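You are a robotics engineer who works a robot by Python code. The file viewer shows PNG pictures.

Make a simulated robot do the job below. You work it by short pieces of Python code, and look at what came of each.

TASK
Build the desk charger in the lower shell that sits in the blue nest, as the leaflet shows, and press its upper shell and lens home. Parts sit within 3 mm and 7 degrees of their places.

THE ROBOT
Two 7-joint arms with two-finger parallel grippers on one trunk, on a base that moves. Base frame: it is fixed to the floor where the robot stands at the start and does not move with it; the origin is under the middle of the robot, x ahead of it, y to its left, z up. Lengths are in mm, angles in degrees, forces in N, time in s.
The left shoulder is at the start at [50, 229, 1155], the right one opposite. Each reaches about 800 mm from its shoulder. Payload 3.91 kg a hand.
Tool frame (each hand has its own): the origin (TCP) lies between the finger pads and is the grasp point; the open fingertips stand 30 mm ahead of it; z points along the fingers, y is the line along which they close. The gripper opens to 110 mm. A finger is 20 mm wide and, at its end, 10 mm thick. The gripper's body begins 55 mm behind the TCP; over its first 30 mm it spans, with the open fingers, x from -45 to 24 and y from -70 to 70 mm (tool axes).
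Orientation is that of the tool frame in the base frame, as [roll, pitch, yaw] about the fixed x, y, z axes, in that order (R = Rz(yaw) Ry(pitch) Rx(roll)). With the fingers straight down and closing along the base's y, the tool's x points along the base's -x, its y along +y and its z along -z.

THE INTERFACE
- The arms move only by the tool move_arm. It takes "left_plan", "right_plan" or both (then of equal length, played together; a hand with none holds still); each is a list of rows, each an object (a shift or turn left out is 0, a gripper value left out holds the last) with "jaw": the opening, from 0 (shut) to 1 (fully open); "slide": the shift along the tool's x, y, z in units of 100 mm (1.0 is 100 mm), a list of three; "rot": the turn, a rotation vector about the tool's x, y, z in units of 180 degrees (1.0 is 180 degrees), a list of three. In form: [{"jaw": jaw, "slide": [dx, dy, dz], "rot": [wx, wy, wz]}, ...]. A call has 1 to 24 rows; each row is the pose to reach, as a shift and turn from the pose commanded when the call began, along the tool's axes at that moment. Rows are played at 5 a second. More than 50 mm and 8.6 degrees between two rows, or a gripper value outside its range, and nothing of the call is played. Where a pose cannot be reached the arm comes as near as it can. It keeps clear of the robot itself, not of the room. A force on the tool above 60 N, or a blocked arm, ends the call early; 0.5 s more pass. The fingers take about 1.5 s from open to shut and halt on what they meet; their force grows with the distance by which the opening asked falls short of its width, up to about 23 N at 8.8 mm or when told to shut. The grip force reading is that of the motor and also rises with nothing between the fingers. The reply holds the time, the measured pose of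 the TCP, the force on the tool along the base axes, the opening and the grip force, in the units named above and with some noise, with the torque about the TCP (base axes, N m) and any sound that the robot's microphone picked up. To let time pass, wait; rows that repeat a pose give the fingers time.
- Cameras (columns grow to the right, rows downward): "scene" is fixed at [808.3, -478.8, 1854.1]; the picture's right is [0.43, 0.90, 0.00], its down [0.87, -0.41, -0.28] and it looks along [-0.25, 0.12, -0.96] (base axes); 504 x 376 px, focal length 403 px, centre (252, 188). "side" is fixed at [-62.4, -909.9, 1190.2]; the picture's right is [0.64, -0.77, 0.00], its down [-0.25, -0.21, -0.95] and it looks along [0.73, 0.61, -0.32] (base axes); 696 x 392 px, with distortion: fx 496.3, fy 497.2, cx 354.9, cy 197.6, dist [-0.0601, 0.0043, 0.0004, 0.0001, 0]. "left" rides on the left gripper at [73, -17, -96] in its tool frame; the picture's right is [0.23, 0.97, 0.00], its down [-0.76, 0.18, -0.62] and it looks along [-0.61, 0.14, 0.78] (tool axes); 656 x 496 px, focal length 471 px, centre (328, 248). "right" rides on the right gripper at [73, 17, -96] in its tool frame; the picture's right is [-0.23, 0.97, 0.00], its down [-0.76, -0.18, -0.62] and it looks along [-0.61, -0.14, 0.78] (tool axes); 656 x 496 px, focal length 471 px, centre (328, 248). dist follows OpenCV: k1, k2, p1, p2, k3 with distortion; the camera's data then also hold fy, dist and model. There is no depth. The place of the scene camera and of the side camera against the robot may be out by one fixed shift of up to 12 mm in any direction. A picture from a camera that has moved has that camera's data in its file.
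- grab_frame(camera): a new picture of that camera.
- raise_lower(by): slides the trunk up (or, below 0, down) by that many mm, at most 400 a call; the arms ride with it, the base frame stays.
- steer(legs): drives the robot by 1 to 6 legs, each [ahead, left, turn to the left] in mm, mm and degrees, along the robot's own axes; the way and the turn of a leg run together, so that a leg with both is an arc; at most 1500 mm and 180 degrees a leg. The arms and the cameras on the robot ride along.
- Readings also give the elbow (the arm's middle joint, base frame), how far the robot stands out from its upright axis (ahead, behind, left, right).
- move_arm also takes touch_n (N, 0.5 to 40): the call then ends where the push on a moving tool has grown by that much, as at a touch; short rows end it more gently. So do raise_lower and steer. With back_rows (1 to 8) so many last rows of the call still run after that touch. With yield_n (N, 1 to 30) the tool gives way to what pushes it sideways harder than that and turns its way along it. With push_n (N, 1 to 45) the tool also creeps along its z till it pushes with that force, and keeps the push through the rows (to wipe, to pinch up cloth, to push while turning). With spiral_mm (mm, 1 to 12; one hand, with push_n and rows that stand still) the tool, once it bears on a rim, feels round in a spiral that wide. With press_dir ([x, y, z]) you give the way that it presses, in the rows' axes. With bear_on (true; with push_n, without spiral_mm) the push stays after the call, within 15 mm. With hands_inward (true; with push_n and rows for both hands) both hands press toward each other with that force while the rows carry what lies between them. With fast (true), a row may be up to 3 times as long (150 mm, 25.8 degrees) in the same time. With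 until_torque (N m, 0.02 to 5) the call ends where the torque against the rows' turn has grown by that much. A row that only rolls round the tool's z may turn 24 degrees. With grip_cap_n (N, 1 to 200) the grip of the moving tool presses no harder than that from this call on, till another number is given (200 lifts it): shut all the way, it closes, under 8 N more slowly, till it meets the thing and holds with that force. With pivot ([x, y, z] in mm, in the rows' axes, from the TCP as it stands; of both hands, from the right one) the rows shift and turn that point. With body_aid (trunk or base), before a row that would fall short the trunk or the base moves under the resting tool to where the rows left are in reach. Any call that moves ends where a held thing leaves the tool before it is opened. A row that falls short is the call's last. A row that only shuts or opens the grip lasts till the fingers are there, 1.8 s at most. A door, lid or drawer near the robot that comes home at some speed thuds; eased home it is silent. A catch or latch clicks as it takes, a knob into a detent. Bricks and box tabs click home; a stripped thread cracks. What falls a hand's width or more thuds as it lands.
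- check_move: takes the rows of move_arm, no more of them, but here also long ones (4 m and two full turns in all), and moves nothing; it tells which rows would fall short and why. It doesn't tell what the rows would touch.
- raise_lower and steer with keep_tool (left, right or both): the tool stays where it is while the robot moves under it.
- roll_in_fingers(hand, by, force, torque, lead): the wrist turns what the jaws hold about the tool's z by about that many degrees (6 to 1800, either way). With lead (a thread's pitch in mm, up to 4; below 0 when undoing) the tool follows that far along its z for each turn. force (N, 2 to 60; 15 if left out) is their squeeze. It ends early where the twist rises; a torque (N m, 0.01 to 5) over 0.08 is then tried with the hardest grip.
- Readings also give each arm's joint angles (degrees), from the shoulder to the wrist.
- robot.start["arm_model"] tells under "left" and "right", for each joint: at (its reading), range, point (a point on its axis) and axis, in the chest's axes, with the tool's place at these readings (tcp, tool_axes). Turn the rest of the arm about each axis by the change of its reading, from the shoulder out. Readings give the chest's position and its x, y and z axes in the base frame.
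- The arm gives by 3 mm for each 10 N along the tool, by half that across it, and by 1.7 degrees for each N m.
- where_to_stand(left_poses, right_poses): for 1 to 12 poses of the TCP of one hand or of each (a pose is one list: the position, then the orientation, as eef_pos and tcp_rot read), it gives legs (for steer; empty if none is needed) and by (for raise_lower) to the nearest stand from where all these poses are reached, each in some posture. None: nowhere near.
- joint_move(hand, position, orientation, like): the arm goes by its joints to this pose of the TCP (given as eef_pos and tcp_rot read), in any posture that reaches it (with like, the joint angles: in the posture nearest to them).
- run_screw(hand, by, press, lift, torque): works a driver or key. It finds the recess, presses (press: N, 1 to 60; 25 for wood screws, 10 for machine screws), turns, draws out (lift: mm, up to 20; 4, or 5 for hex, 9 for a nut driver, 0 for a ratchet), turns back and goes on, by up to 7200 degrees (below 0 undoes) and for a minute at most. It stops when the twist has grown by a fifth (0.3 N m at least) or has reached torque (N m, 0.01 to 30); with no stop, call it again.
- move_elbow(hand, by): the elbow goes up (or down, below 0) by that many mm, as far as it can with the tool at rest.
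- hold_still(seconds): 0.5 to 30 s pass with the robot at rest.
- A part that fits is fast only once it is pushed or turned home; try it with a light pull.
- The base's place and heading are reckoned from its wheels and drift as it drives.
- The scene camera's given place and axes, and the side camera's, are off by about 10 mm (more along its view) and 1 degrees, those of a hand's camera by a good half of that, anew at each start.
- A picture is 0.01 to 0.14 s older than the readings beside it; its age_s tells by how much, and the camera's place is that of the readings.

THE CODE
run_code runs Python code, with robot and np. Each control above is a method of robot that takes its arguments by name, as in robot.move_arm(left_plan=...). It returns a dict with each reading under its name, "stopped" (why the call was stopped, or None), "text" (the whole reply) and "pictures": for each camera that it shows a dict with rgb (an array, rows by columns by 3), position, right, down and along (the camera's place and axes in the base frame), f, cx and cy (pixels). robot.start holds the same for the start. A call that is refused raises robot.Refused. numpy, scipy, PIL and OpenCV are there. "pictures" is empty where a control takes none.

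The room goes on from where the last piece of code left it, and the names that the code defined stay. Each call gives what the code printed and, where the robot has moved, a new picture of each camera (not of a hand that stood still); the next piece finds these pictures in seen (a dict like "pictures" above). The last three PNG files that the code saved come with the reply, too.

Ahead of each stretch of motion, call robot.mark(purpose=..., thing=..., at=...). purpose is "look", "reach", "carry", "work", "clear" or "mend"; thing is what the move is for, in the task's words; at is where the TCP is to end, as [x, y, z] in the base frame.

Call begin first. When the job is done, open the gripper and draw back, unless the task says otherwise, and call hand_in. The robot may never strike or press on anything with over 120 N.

Request:
begin()

```text
The code runs in /workdir/runs/start0.
time_s: 0.0
left_eef_pos: [415.0, -37.3, 1111.9]
left_tcp_rot: [-179.9, 0.0, -179.9]
left_force: [-0.2, -0.1, 0.2]
left_ft_torque: [0.01, 0.02, 0.03]
left_finger_gap: 110.1
left_grip_force: 0.1
left_joint angles: [99.5, 6.3, -74.5, 85.6, 98.6, -107.0, 82.0]
left_elbow: [353.8, 244.2, 1213.3]
right_eef_pos: [357.7, -383.3, 1087.2]
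right_tcp_rot: [180.0, 0.0, 180.0]
right_force: [-0.4, -0.5, 0.2]
right_ft_torque: [-0.01, 0.0, 0.03]
right_finger_gap: 110.0
right_grip_force: 0.1
right_joint angles: [-6.8, 114.0, 15.5, 114.0, -65.1, 87.3, -151.8]
right_elbow: [85.5, -510.7, 1283.8]
trunk travel left (down, up): [-375.0, 128.0]
robot x, y, heading: [-3.5, -1.0, -0.0]
stands out: [460.0, 295.0, 305.0, 582.0]
chest position: [0.3, 0.8, 1155.4]
chest axes: [[1.0, 0.0, 0.0], [0.0, 1.0, 0.0], [0.0, 0.0, 1.0]]
at 0 s; pictures: scene, right, left, side
```

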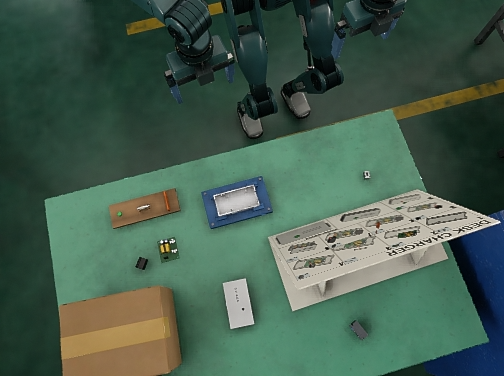

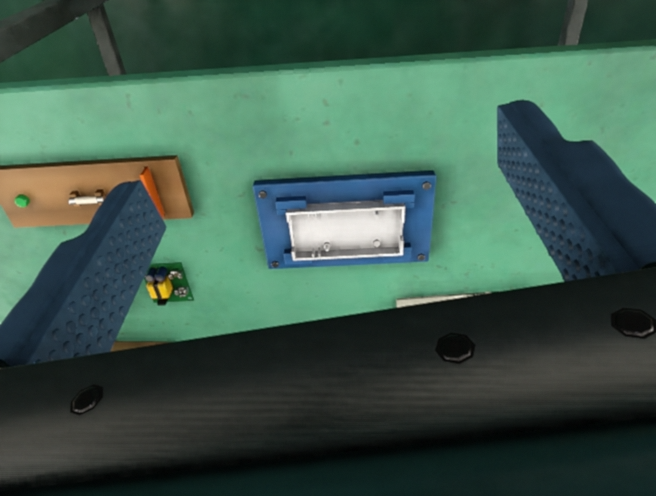

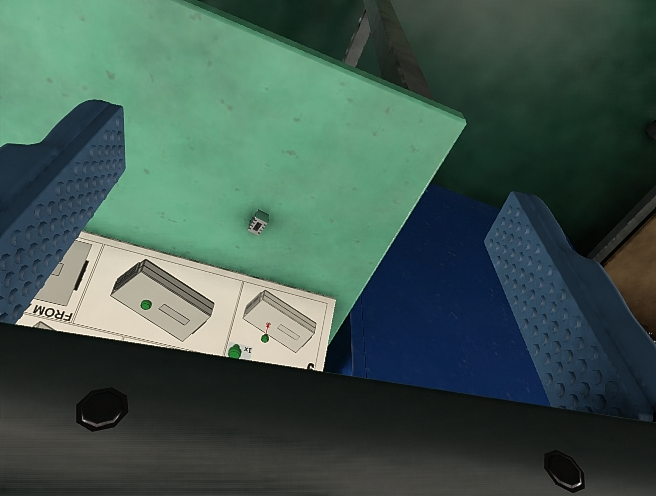

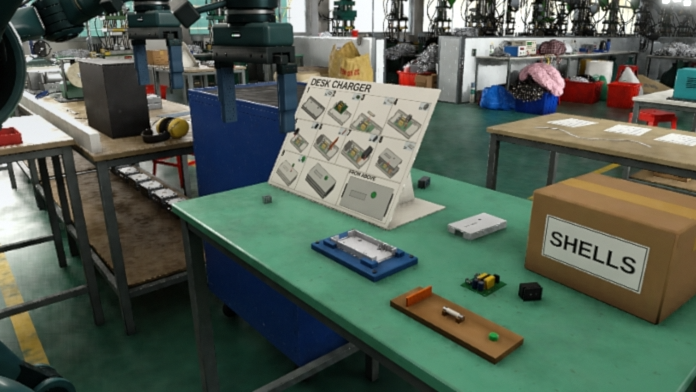

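```python
from PIL import Image
import cv2, os
print(os.getcwd())
P=robot.start['pictures']
for k,p in P.items():
    print(k,{a:(b if a!='rgb' else b.shape) for a,b in p.items()})
print({k:v for k,v in robot.start.items() if k not in('pictures','text')})
def crop(p,box,s,name):
    im=Image.fromarray(p['rgb'] if isinstance(p,dict) else p).crop(box)
    im=im.resize((int(im.width*s),int(im.height*s)),Image.BICUBIC); im.save(name); return im
crop(P['scene'],(252,170,504,320),5,'a.png')
crop(P['side'],(260,65,460,235),6,'b.png')
crop(P['scene'],(90,160,290,340),6,'c.png')
```

```text
/workdir/runs/start0
scene {'position': array([ 808.3, -478.8, 1854.1]), 'right': array([0.426 , 0.9047, 0.    ]), 'down': array([ 0.8687, -0.409 , -0.2795]), 'along': array([-0.2529,  0.1191, -0.9601]), 'f': 402.8, 'cx': 252.0, 'cy': 188.0, 'age_s': 0.04, 'rgb': (376, 504, 3)}
right {'position': array([ 284.7, -366.7, 1182.2]), 'right': array([ 2.268e-01,  9.739e-01, -3.000e-04]), 'down': array([ 0.762 , -0.1773,  0.6228]), 'along': array([ 0.6065, -0.1415, -0.7824]), 'f': 471.3, 'cx': 328.0, 'cy': 248.0, 'age_s': 0.033, 'rgb': (496, 656, 3)}
left {'position': array([ 342. ,  -53.5, 1206.8]), 'right': array([-0.2289,  0.9734, -0.0016]), 'down': array([0.761 , 0.18  , 0.6233]), 'along': array([ 0.607 ,  0.1415, -0.782 ]), 'f': 471.3, 'cx': 328.0, 'cy': 248.0, 'age_s': 0.026, 'rgb': (496, 656, 3)}
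side {'position': array([ -62.4, -909.9, 1190.2]), 'right': array([ 0.6418, -0.7669,  0.    ]), 'down': array([-0.2469, -0.2066, -0.9468]), 'along': array([ 0.7261,  0.6076, -0.3219]), 'f': 496.3, 'cx': 354.9, 'cy': 197.6, 'fy': 497.2, 'dist': array([-0.0601,  0.0043,  0.0004,  0.0001,  0.    ]), 'model': 'radial', 'age_s': 0.047, 'rgb': (392, 696, 3)}
{'stopped': None, 'time_s': 0.0, 'left_eef_pos': [415.0, -37.3, 1111.9], 'left_tcp_rot': [-179.9, 0.0, -179.9], 'left_force': [-0.2, -0.1, 0.2], 'left_ft_torque': [0.01, 0.02, 0.03], 'left_finger_gap': 110.1, 'left_grip_force': 0.1, 'left_joint angles': [99.5, 6.3, -74.5, 85.6, 98.6, -107.0, 82.0], 'left_elbow': [353.8, 244.2, 1213.3], 'right_eef_pos': [357.7, -383.3, 1087.2], 'right_tcp_rot': [180.0, 0.0, 180.0], 'right_force': [-0.4, -0.5, 0.2], 'right_ft_torque': [-0.01, 0.0, 0.03], 'right_finger_gap': 110.0, 'right_grip_force': 0.1, 'right_joint angles': [-6.8, 114.0, 15.5, 114.0, -65.1, 87.3, -151.8], 'right_elbow': [85.5, -510.7, 1283.8], 'trunk travel left (down, up)': [-375.0, 128.0], 'robot x, y, heading': [-3.5, -1.0, -0.0], 'stands out': [460.0, 295.0, 305.0, 582.0], 'chest position': [0.3, 0.8, 1155.4], 'chest axes': [[1.0, 0.0, 0.0], [0.0, 1.0, 0.0], [0.0, 0.0, 1.0]], 'arm_model': {'left': {'at': [99.53, 6.27, -74.52, 85.59, 98.58, -107.01, 81.95], 'range': [[-66.0, 170.0], [-23.0, 147.0], [-147.0, 147.0], [2.0, 144.0], [-164.0, 164.0], [-115.0, 115.0], [-172.0, 172.0]], 'point': [[50.0, 164.6, 0.0], [50.0, 229.0, 0.0], [141.2, 239.2, 15.3], [355.1, 243.7, 56.6], [387.5, 156.4, 87.5], [415.0, -36.7, 147.2], [415.0, -36.7, 92.2]], 'axis': [[0.0, -1.0, 0.0], [-0.1655, 0.0, 0.9862], [-0.9803, -0.1091, -0.1645], [0.1882, -0.2654, -0.9456], [-0.1348, 0.9467, -0.2925], [-0.99, -0.1409, 0.0002], [0.0002, 0.0, 1.0]],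 'slides': [False, False, False, False, False, False, False], 'tcp': [415.0, -36.7, -42.8], 'tool_axes': [[-1.0, -0.001, 0.0002], [-0.001, 1.0, 0.0], [-0.0002, 0.0, -1.0]]}, 'right': {'at': [-6.81, 113.96, 15.51, 114.01, -65.1, 87.29, -151.85], 'range': [[-66.0, 170.0], [-23.0, 147.0], [-147.0, 147.0], [2.0, 144.0], [-164.0, 164.0], [-115.0, 115.0], [-172.0, 172.0]], 'point': [[50.0, -164.6, 0.0], [50.0, -229.0, 0.0], [54.5, -314.0, 37.5], [84.7, -510.1, 127.6], [178.1, -480.7, 131.5], [357.8, -384.6, 121.9], [357.8, -384.6, 66.9]], 'axis': [[0.0, -1.0, 0.0], [-0.9929, 0.0, 0.1186], [0.0482, -0.9138, 0.4033], [-0.161, 0.3914, 0.906], [0.8808, 0.4711, -0.047], [-0.4716, 0.8818, 0.0], [0.0002, 0.0002, -1.0]], 'slides': [False, False, False, False, False, False, False], 'tcp': [357.8, -384.6, -68.1], 'tool_axes': [[-1.0, 0.0002, -0.0002], [0.0002, 1.0, 0.0002], [0.0002, 0.0002, -1.0]]}}}
at 0 s; pictures: a.png, b.png, c.png
```

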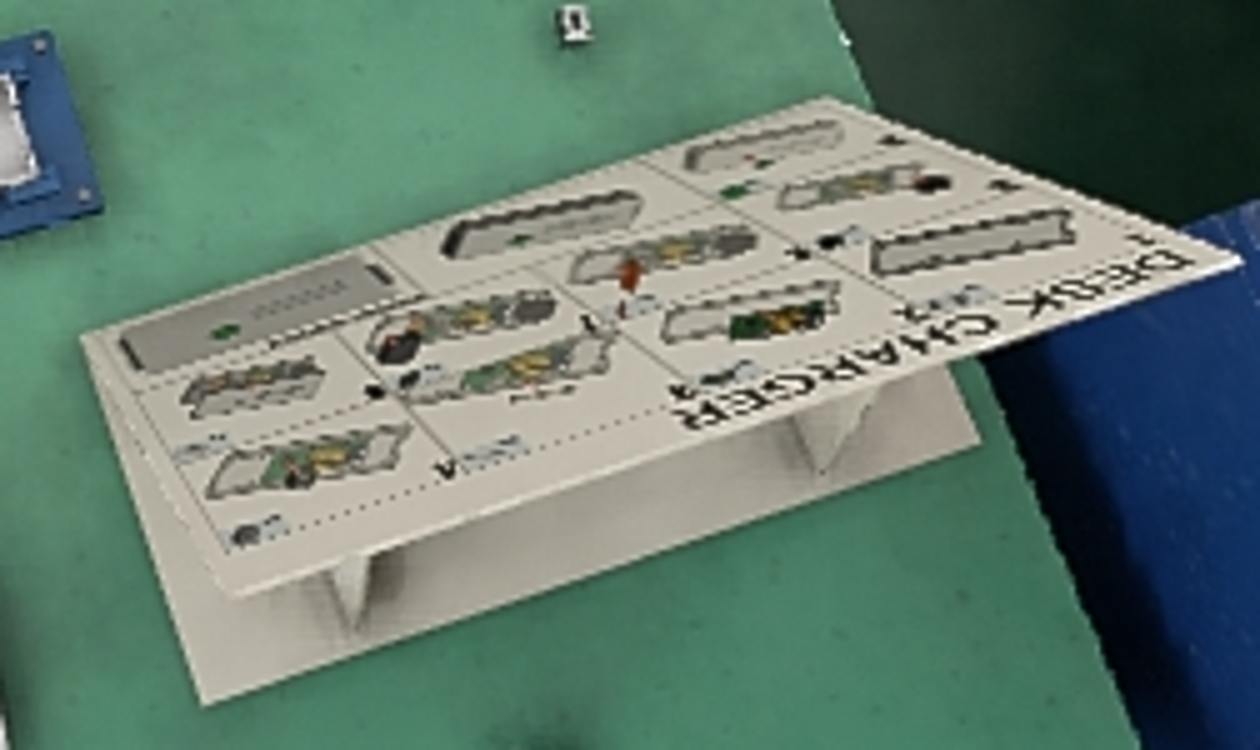

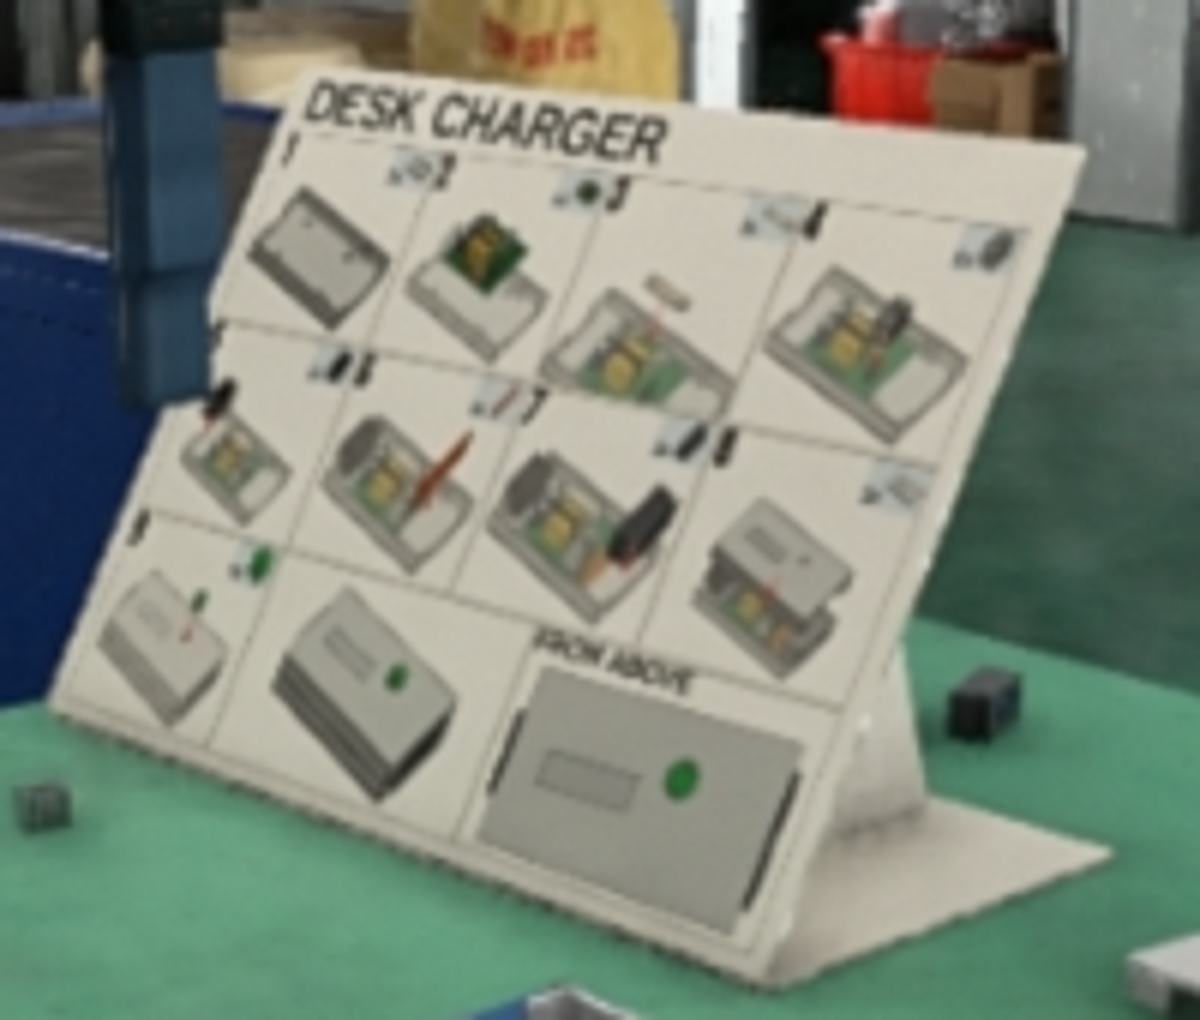

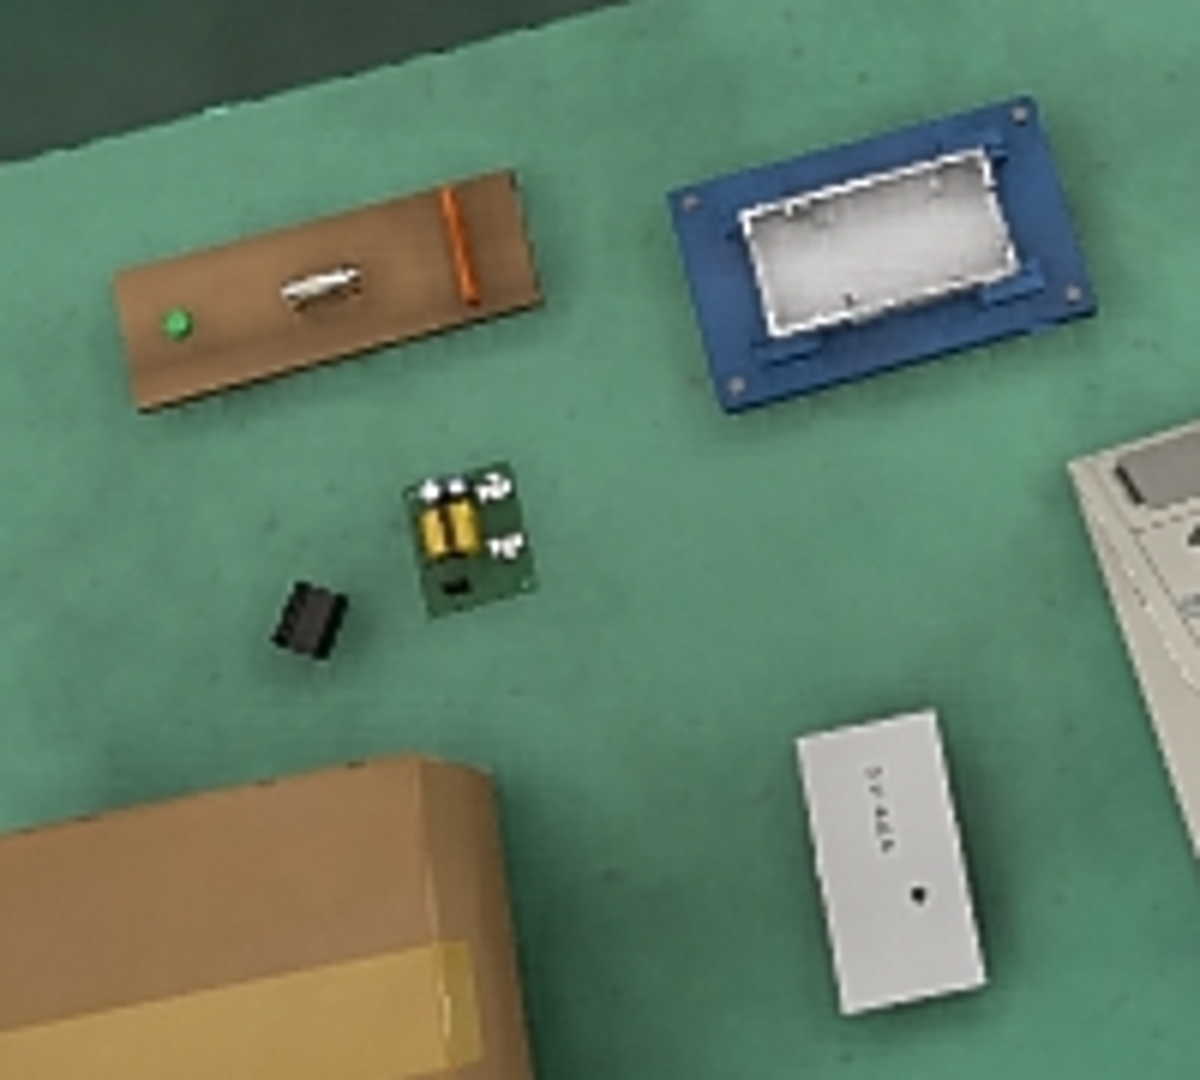

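```python
from scipy.spatial.transform import Rotation as Rot
np.set_printoptions(precision=2,suppress=True,linewidth=150)
def ray(p,u,v):
    x=(u-p['cx'])/p['f']; y=(v-p['cy'])/p.get('fy',p['f'])
    if 'dist' in p:
        K=np.array([[p['f'],0,p['cx']],[0,p['fy'],p['cy']],[0,0,1]])
        x,y=cv2.undistortPoints(np.array([[[u,v]]],float),K,np.array(p['dist']))[0,0]
    d=x*np.array(p['right'])+y*np.array(p['down'])+np.array(p['along'])
    return np.array(p['position'],float),d/np.linalg.norm(d)
def onz(p,u,v,z):
    o,d=ray(p,u,v); return o+d*(z-o[2])/d[2]
def proj(p,X):
    X=np.atleast_2d(X)-np.array(p['position'])
    x=X@p['right']/(X@p['along']); y=X@p['down']/(X@p['along'])
    if 'dist' in p:
        k1,k2,p1,p2,k3=p['dist']; r=x*x+y*y; s=1+k1*r+k2*r*r
        x,y=x*s+2*p1*x*y+p2*(r+2*x*x), y*s+p1*(r+2*y*y)+2*p2*x*y
    return np.stack([p['cx']+p['f']*x,p['cy']+p.get('fy',p['f'])*y],1)
def tri(obs):
    A=np.zeros((3,3));b=np.zeros(3);rs=[]
    for p,u,v in obs:
        o,d=ray(p,u,v);M=np.eye(3)-np.outer(d,d);A+=M;b+=M@o;rs.append((o,M))
    X=np.linalg.solve(A,b); return X,[round(float(np.linalg.norm(M@(X-o))),2) for o,M in rs]
def avg(cam,n=6):
    ps=[robot.grab_frame(camera=cam) for i in range(n)]
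    ps=[q['pictures'][cam] for q in ps]
    p=dict(ps[-1]); p['rgb']=np.mean([q['rgb'].astype(float) for q in ps],0).round().astype(np.uint8)
    for k in ('position','right','down','along'): p[k]=np.mean([q[k] for q in ps],0)
    return p
S0={k:avg(k,8) for k in ('scene','side','left','right')}
crop(S0['right'],(240,160,450,280),6,'a.png')
crop(S0['right'],(0,140,220,320),6,'b.png')
crop(S0['side'],(300,200,560,370),5,'c.png')
```

```text
at 0 s; pictures: a.png, b.png, c.png
```

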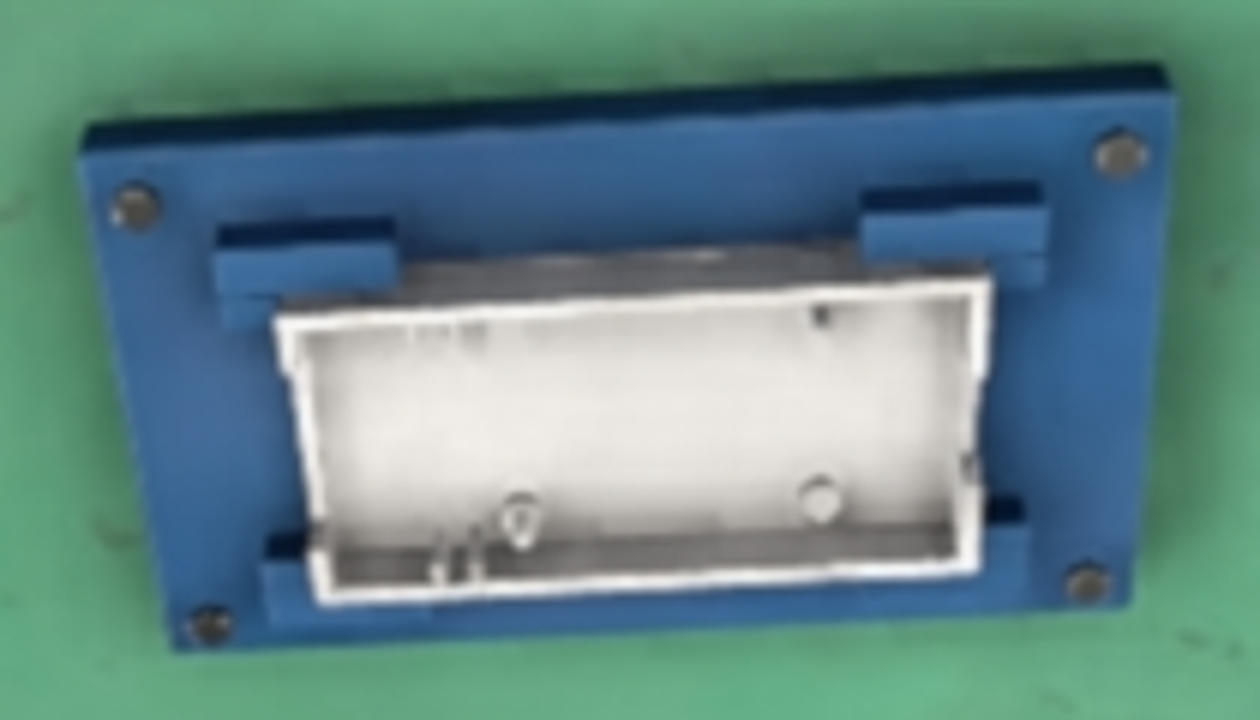

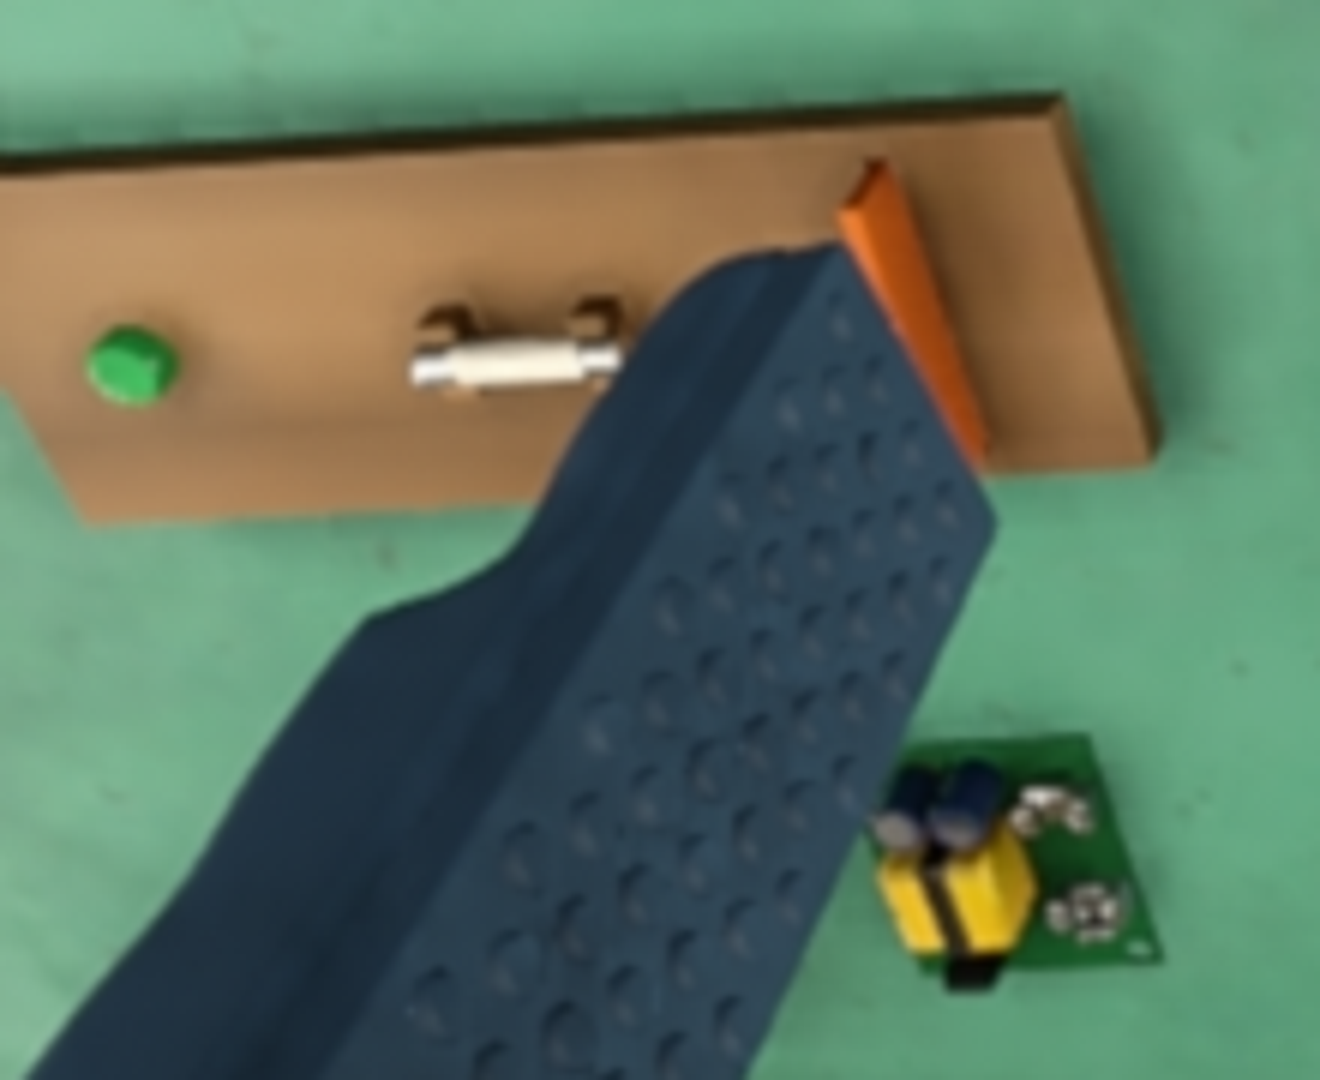

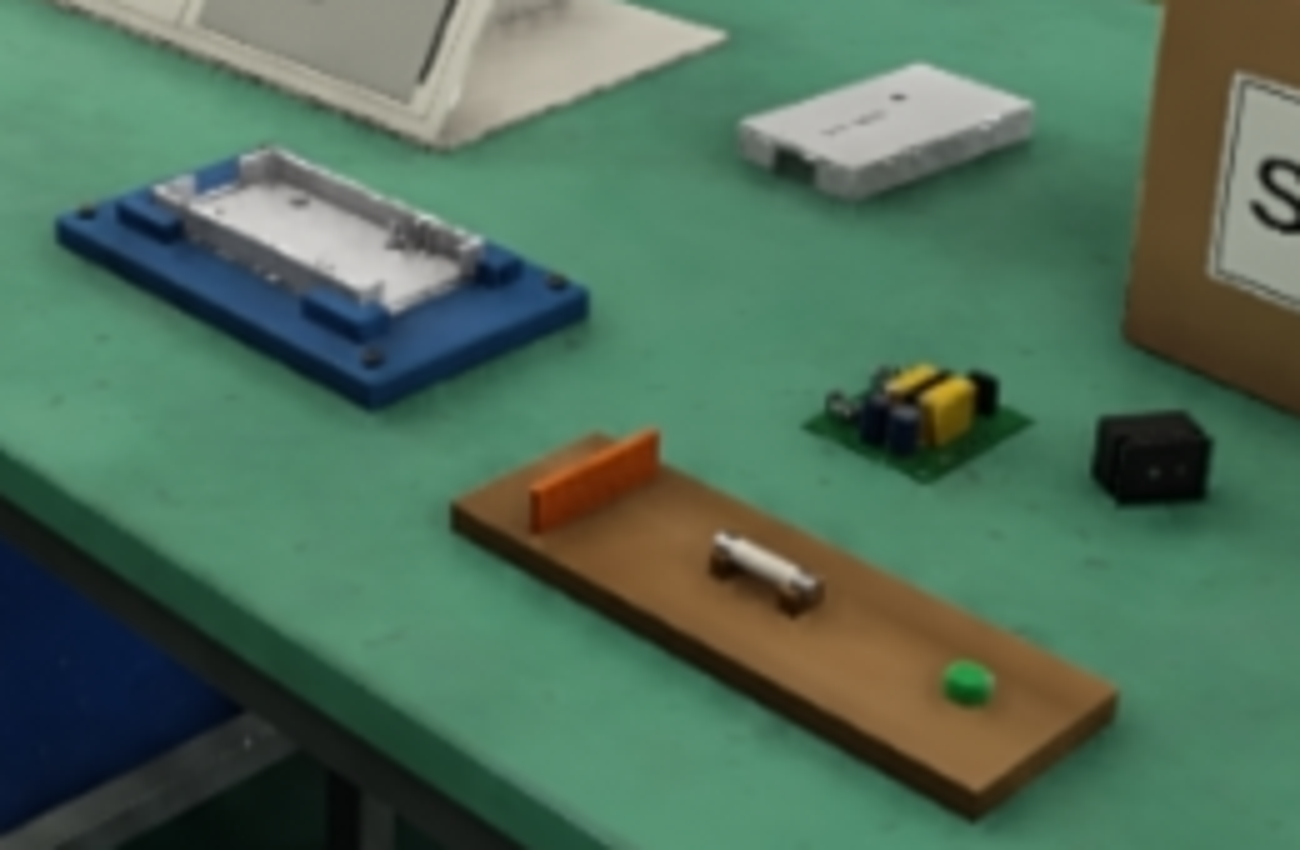

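```python
sc,sd,rt,lf=S0['scene'],S0['side'],S0['right'],S0['left']
B=[((262.5,194.5),(374.4,271),(205,193.7)),((426.7,185.5),(317.4,242.4),(260,178.8)),((275,264),(411.2,256.2),(212.8,224.2))]
for r,s,c in B:
    print(tri([(rt,*r),(sd,*s),(sc,*c)]),tri([(rt,*r),(sd,*s)]),tri([(rt,*r),(sc,*c)]),tri([(sd,*s),(sc,*c)]))
print('lens',tri([(rt,132/6,140+365/6),(sd,300+967/5,200+680/5),(sc,90+178/6,160+324/6)]))
print('fuse',tri([(rt,517/6,140+363/6),(sd,300+767/5,200+563/5),(sc,90+320/6,160+286/6)]))
print('cover',tri([(lf,258,224),(sd,267,199),(sc,366.5,175)]))
print('usb',tri([(sd,424,182),(sc,358,328)]))
print('inlet',tri([(sd,530.5,291),(sc,141.5,263.5)]))
print('upper hole',tri([(sd,300+898/5,200+97/5),(sc,90+918/6,160+894/6)]))
# leaflet corners
L=[((260+310/6,65+68/6),(252+1243/5,170+260/5)),((260+1085/6,65+150/6),(252+235/5,170+597/5)),((260+775/6,65+985/6),(252+80/5,170+337/5)),((260+50/6,65+710/6),(252+828/5,170+97/5))]
for s,c in L: print(tri([(sd,*s),(sc,*c)]))
crop(sc,(330,150,400,200),12,'a.png');crop(sc,(330,300,400,350),12,'b.png');crop(lf,(225,190,295,250),12,'c.png')
```

```text
(array([ 497.13, -474.84,  822.92]), [5.87, 6.42, 4.37]) (array([ 495.15, -477.81,  824.47]), [5.54, 5.54]) (array([ 494.79, -473.5 ,  816.89]), [3.24, 3.24]) (array([ 500.92, -473.92,  825.55]), [4.06, 4.06])
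(array([ 521.82, -326.73,  821.99]), [6.95, 5.37, 6.34]) (array([ 516.34, -333.28,  826.68]), [4.25, 4.25]) (array([ 520.23, -324.76,  814.95]), [5.43, 5.43]) (array([ 525.62, -323.98,  824.41]), [4.03, 4.03])
(array([ 580.8 , -489.06,  821.27]), [6.59, 7.01, 4.35]) (array([ 578.18, -491.94,  823.1 ]), [6.24, 6.24]) (array([ 578.95, -487.86,  814.12]), [3.21, 3.21]) (array([ 584.51, -488.25,  825.1 ]), [4.06, 4.06])
lens (array([ 453.95, -697.17,  820.37]), [5.99, 8.12, 2.72])
fuse (array([ 464.9 , -634.38,  825.03]), [5.39, 7.01, 2.45])
cover (array([634.23, -58.16, 818.11]), [3.81, 3.44, 3.33])
usb (array([ 966.7 , -272.25,  824.79]), [3.17, 3.17])
inlet (array([ 599.02, -691.64,  824.01]), [3.71, 3.71])
upper hole (array([ 808.04, -504.85,  828.87]), [2.77, 2.77])
(array([ 876.31,   26.74, 1075.67]), [3.48, 3.48])
(array([ 821.97, -390.31, 1075.26]), [3.99, 3.99])
(array([ 676.  , -373.78,  815.88]), [5.24, 5.24])
(array([729.55,  47.93, 814.74]), [3.17, 3.17])
at 0 s; pictures: a.png, b.png, c.png
```

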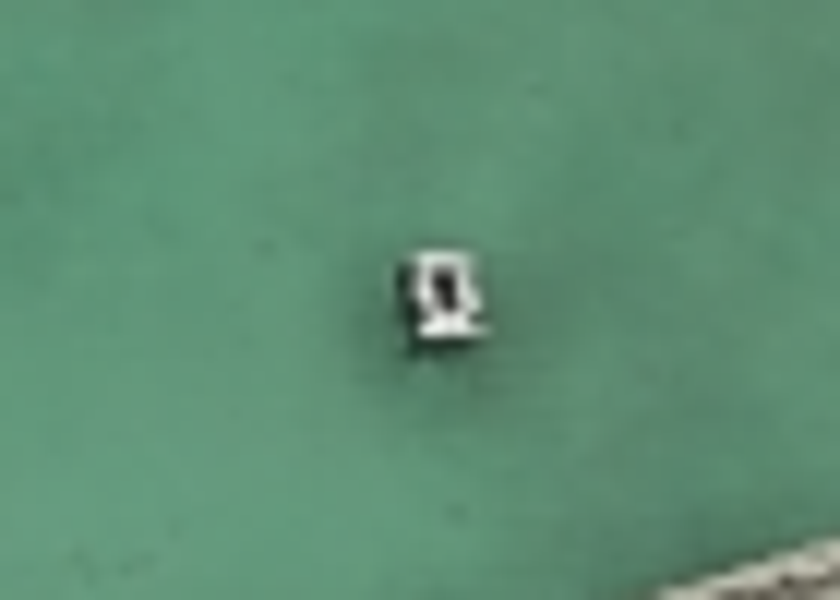

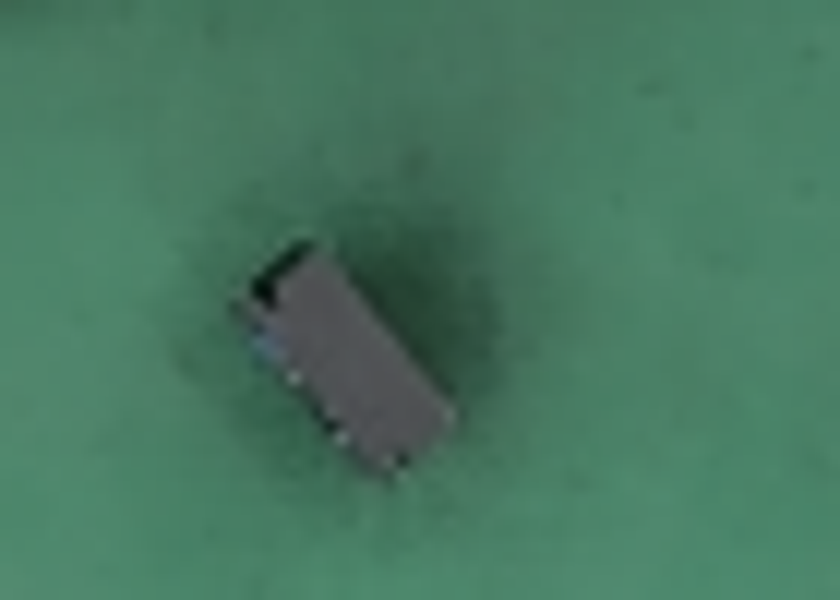

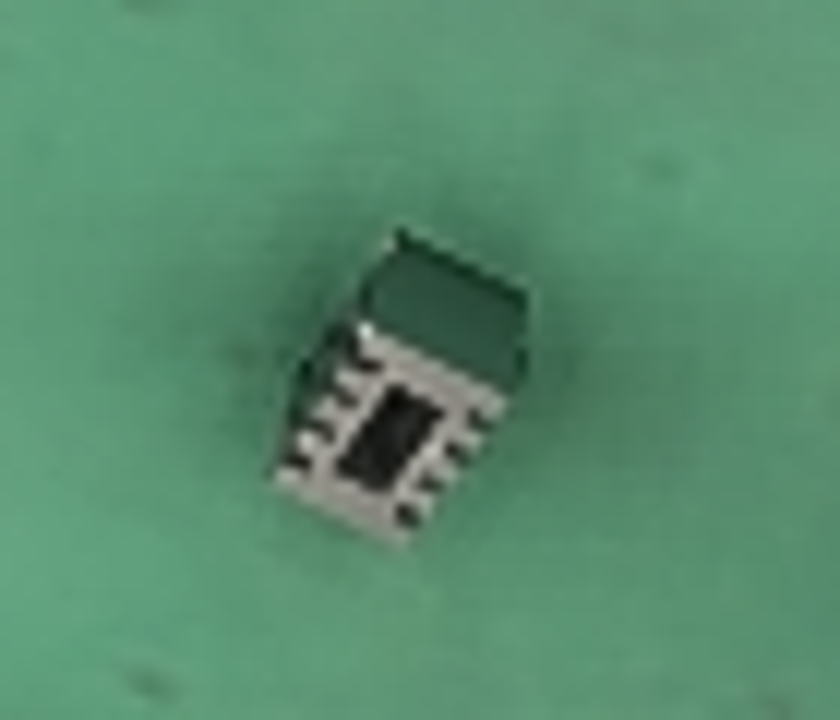

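```python
def ortho(p,z,x0,x1,y0,y1,s,name=None,grid=None):
    # picture: up = +x, left = +y
    W=int((y1-y0)*s);H=int((x1-x0)*s)
    yy=y1-(np.arange(W)+.5)/s; xx=x1-(np.arange(H)+.5)/s
    X,Y=np.meshgrid(xx,yy,indexing='ij')
    uv=proj(p,np.stack([X.ravel(),Y.ravel(),np.full(X.size,z)],1))-.5
    im=cv2.remap(p['rgb'],uv[:,0].reshape(H,W).astype(np.float32),uv[:,1].reshape(H,W).astype(np.float32),cv2.INTER_CUBIC)
    if grid:
        for x in np.arange(np.ceil(x0/grid)*grid,x1,grid):
            v=int((x1-x)*s);cv2.line(im,(0,v),(W,v),(255,255,0),1);cv2.putText(im,'%d'%x,(2,v-2),0,.45,(255,255,255),1)
        for y in np.arange(np.ceil(y0/grid)*grid,y1,grid):
            u=int((y1-y)*s);cv2.line(im,(u,0),(u,H),(255,255,0),1);cv2.putText(im,'%d'%y,(u+2,12),0,.45,(255,255,255),1)
    if name: Image.fromarray(im).save(name)
    return im
ortho(sc,810,100,1200,-1000,200,1,'a.png',100)
def rect(p,c00,c10,c01,W,H,name=None):
    a,b=np.meshgrid((np.arange(W)+.5)/W,(np.arange(H)+.5)/H)
    X=np.array(c00)+a.reshape(-1,1)*(np.array(c10)-c00)+b.reshape(-1,1)*(np.array(c01)-c00)
    uv=proj(p,X)-.5
    im=cv2.remap(p['rgb'],uv[:,0].reshape(H,W).astype(np.float32),uv[:,1].reshape(H,W).astype(np.float32),cv2.INTER_CUBIC)
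    if name: Image.fromarray(im).save(name)
    return im
rect(sd,[876,27,1076],[822,-390,1075],[729.5,48,815],1280,900,'b.png')
crop(sc,(120,0,420,150),4,'c.png')
print(robot.where_to_stand(right_poses=[[967,-272,850,180,0,180]]))
print(robot.where_to_stand(left_poses=[[967,-272,850,180,0,180]]))
```

```text
{'stopped': None, 'text': 'legs: [[225.0, -150.0, 0.0], [0.0, 0.0, 60.0]]\nby: -100.0', 'legs': [[225.0, -150.0, 0.0], [0.0, 0.0, 60.0]], 'by': -100.0, 'pictures': {}}
{'stopped': None, 'text': 'legs: [[225.0, -225.0, 0.0], [0.0, 0.0, -90.0]]\nby: -100.0', 'legs': [[225.0, -225.0, 0.0], [0.0, 0.0, -90.0]], 'by': -100.0, 'pictures': {}}
at 0 s; pictures: scene, side, a.png, b.png, c.png
```

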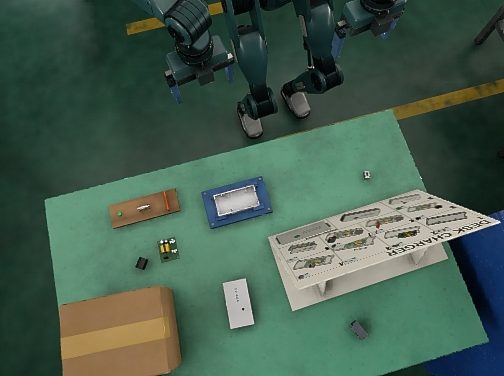

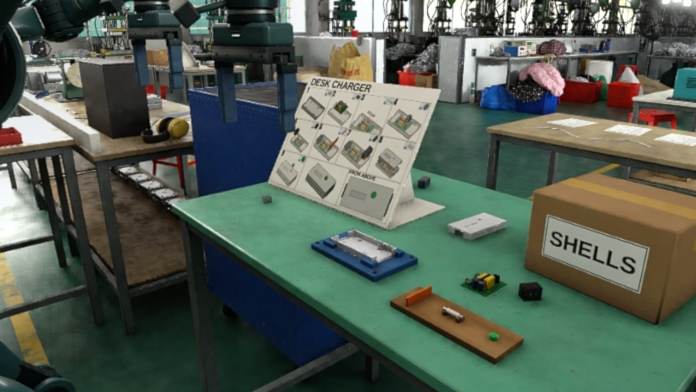

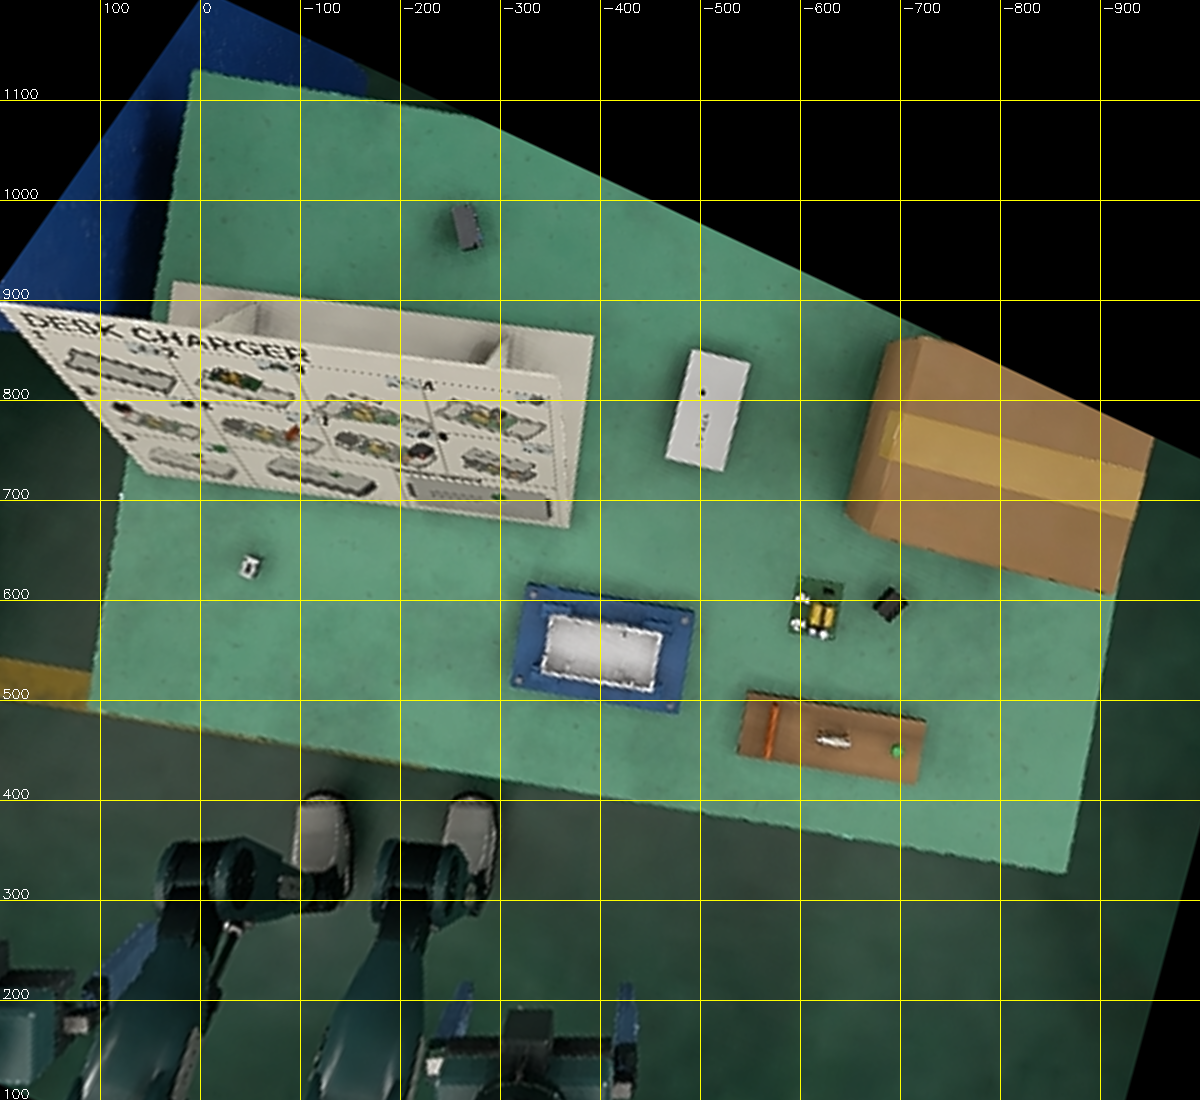

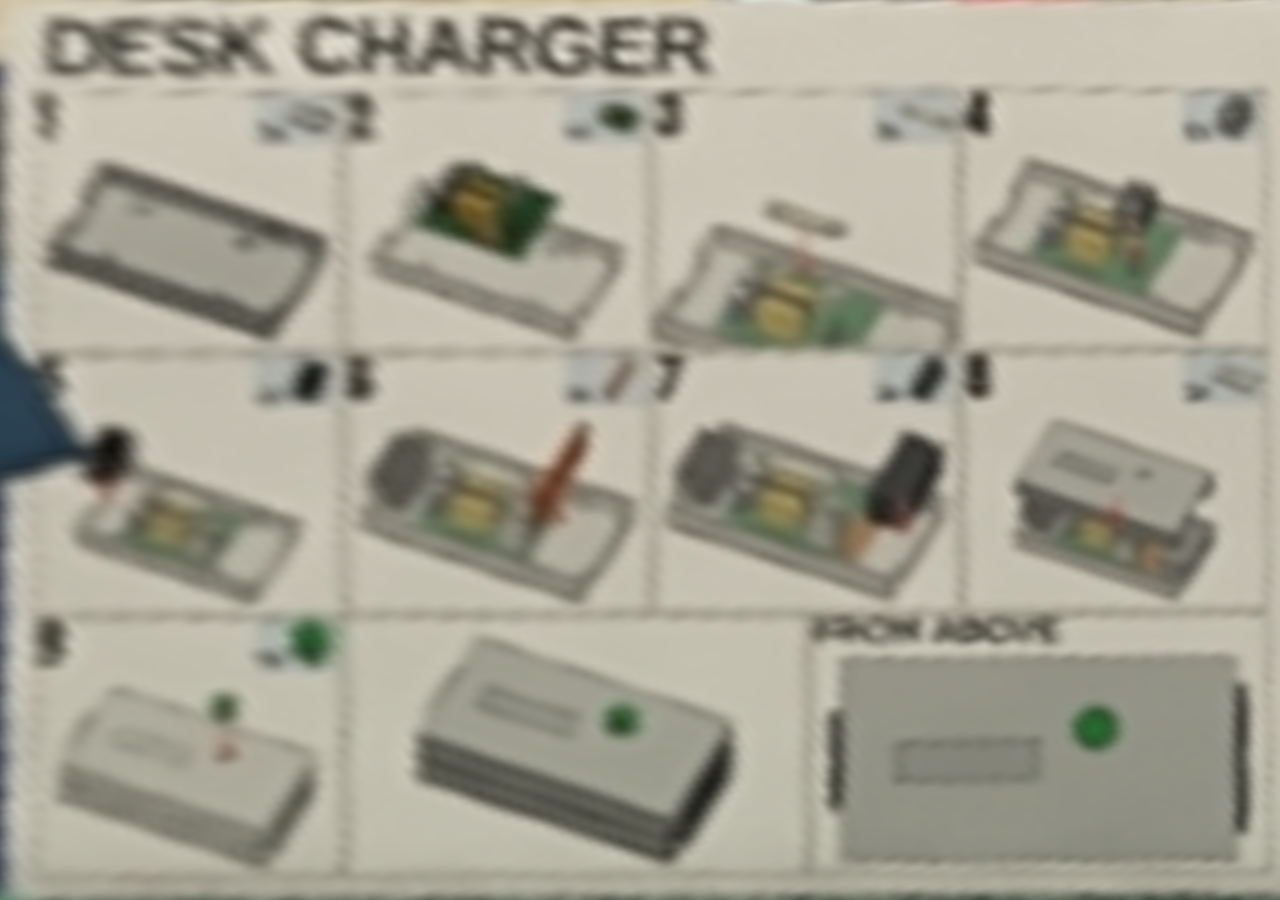

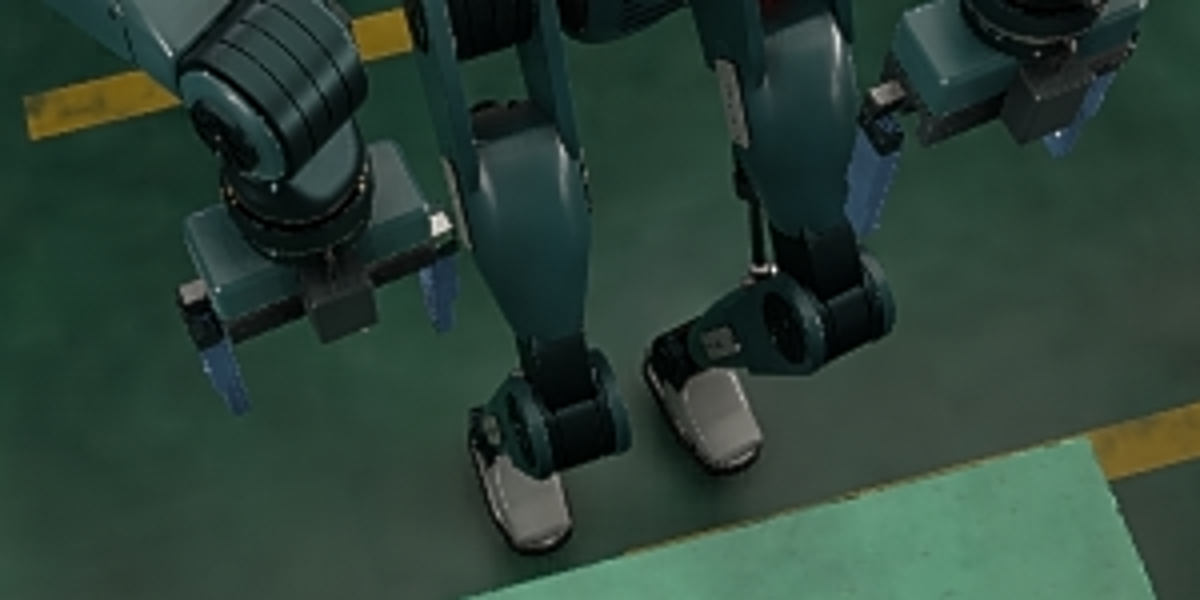

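```python
from scipy.optimize import least_squares
AM=robot.start['arm_model']
def fk(hand,q):
    m=AM[hand];R=np.eye(3);t=np.zeros(3);pts=[];axs=[]
    for i in range(7):
        p=np.array(m['point'][i]);a=np.array(m['axis'][i]);a=a/np.linalg.norm(a)
        pts.append(R@p+t);axs.append(R@a)
        Ri=Rot.from_rotvec(a*np.radians(q[i]-m['at'][i])).as_matrix()
        t=t+R@(p-Ri@p);R=R@Ri
    return R@np.array(m['tcp'])+t,R@np.array(m['tool_axes']).T,np.array(pts),np.array(axs)
for h in ('left','right'):
    p,R,pts,ax=fk(h,[0,0,0,0,0,0,0]);print(h,p);print(R);print(np.c_[pts,ax])
for nm,uv in (('foot R toe',(254,137)),('foot L toe',(302,117)),('footR heel',(243,102)),('footL heel',(286,88))):print(nm,onz(sc,*uv,25))
for z in (380,430,480):print('knees',z,onz(sc,263,102,z),onz(sc,331,72,z),onz(sc,342,80,z),onz(sc,277,108,z))
for uv in ((487,128),(696,163),(560,112)):print('far table',onz(sd,*uv,800),onz(sd,*uv,760))
print('far table leg',onz(sd,490,185,500))
for uv in ((45,199),(392,110),(487,342)):print('table',onz(sc,*uv,808))
print('table side',onz(sd,170,205,808))
print('left cam table corner',onz(lf,466,120,808),onz(lf,180,2,808))
print('right cam table edge',onz(rt,0,91,808),onz(rt,656,48,808))
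crop(sd,(0,0,696,392),2,'a.png')
```

```text
left [  49.99  228.9  -800.04]
[[-1. -0. -0.]
 [-0.  1. -0.]
 [ 0. -0. -1.]]
[[  50.    164.6     0.      0.     -1.      0.  ]
 [  50.    229.      0.      1.      0.     -0.  ]
 [  49.99  229.04  -93.04    0.      0.      1.  ]
 [  69.98  229.01 -310.01    0.     -1.      0.  ]
 [  49.98  228.94 -406.06    0.      0.      1.  ]
 [  49.99  228.92 -610.04    0.     -1.      0.  ]
 [  49.98  228.92 -665.04    0.      0.      1.  ]]
right [  50.12 -229.11 -799.95]
[[-1. -0.  0.]
 [-0.  1. -0.]
 [-0. -0. -1.]]
[[  50.   -164.6     0.      0.     -1.      0.  ]
 [  50.   -229.      0.     -1.      0.      0.  ]
 [  50.02 -229.    -93.01   -0.     -0.     -1.  ]
 [  70.05 -229.03 -310.      0.     -1.      0.  ]
 [  50.07 -229.05 -405.94    0.     -0.     -1.  ]
 [  50.11 -229.06 -609.95    0.     -1.      0.  ]
 [  50.13 -229.06 -664.95    0.     -0.     -1.  ]]
foot R toe [  94.68 -131.9    25.  ]
foot L toe [ 99.13 130.67  25.  ]
footR heel [-101.53 -100.54   25.  ]
footL heel [-80.07 131.11  25.  ]
knees 380 [ 109.68 -100.41  380.  ] [105.24 215.54 380.  ] [157.76 238.81 380.  ] [158.11 -60.84 380.  ]
knees 430 [ 133.38 -113.25  430.  ] [129.09 191.99 430.  ] [179.82 214.47 430.  ] [180.16 -75.02 430.  ]
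knees 480 [ 157.07 -126.08  480.  ] [152.93 168.44 480.  ] [201.89 190.13 480.  ] [202.22 -89.2  480.  ]
far table [1867.22  -17.25  800.  ] [2065.03   74.25  760.  ]
far table [1779.54 -787.63  800.  ] [1968.36 -775.1   760.  ]
far table [2519.82 -106.62  800.  ] [2784.53  -24.27  760.  ]
far table leg [2041.97   24.61  500.  ]
table [ 323.91 -864.71  808.  ]
table [493.01 113.25 808.  ]
table [1129.65    2.16  808.  ]
table side [484.92 105.35 808.  ]
left cam table corner [481.66 104.73 808.  ] [ 443.49 -146.5   808.  ]
right cam table edge [ 358.36 -654.15  808.  ] [ 442.32 -148.12  808.  ]
at 0 s; pictures: a.png
```

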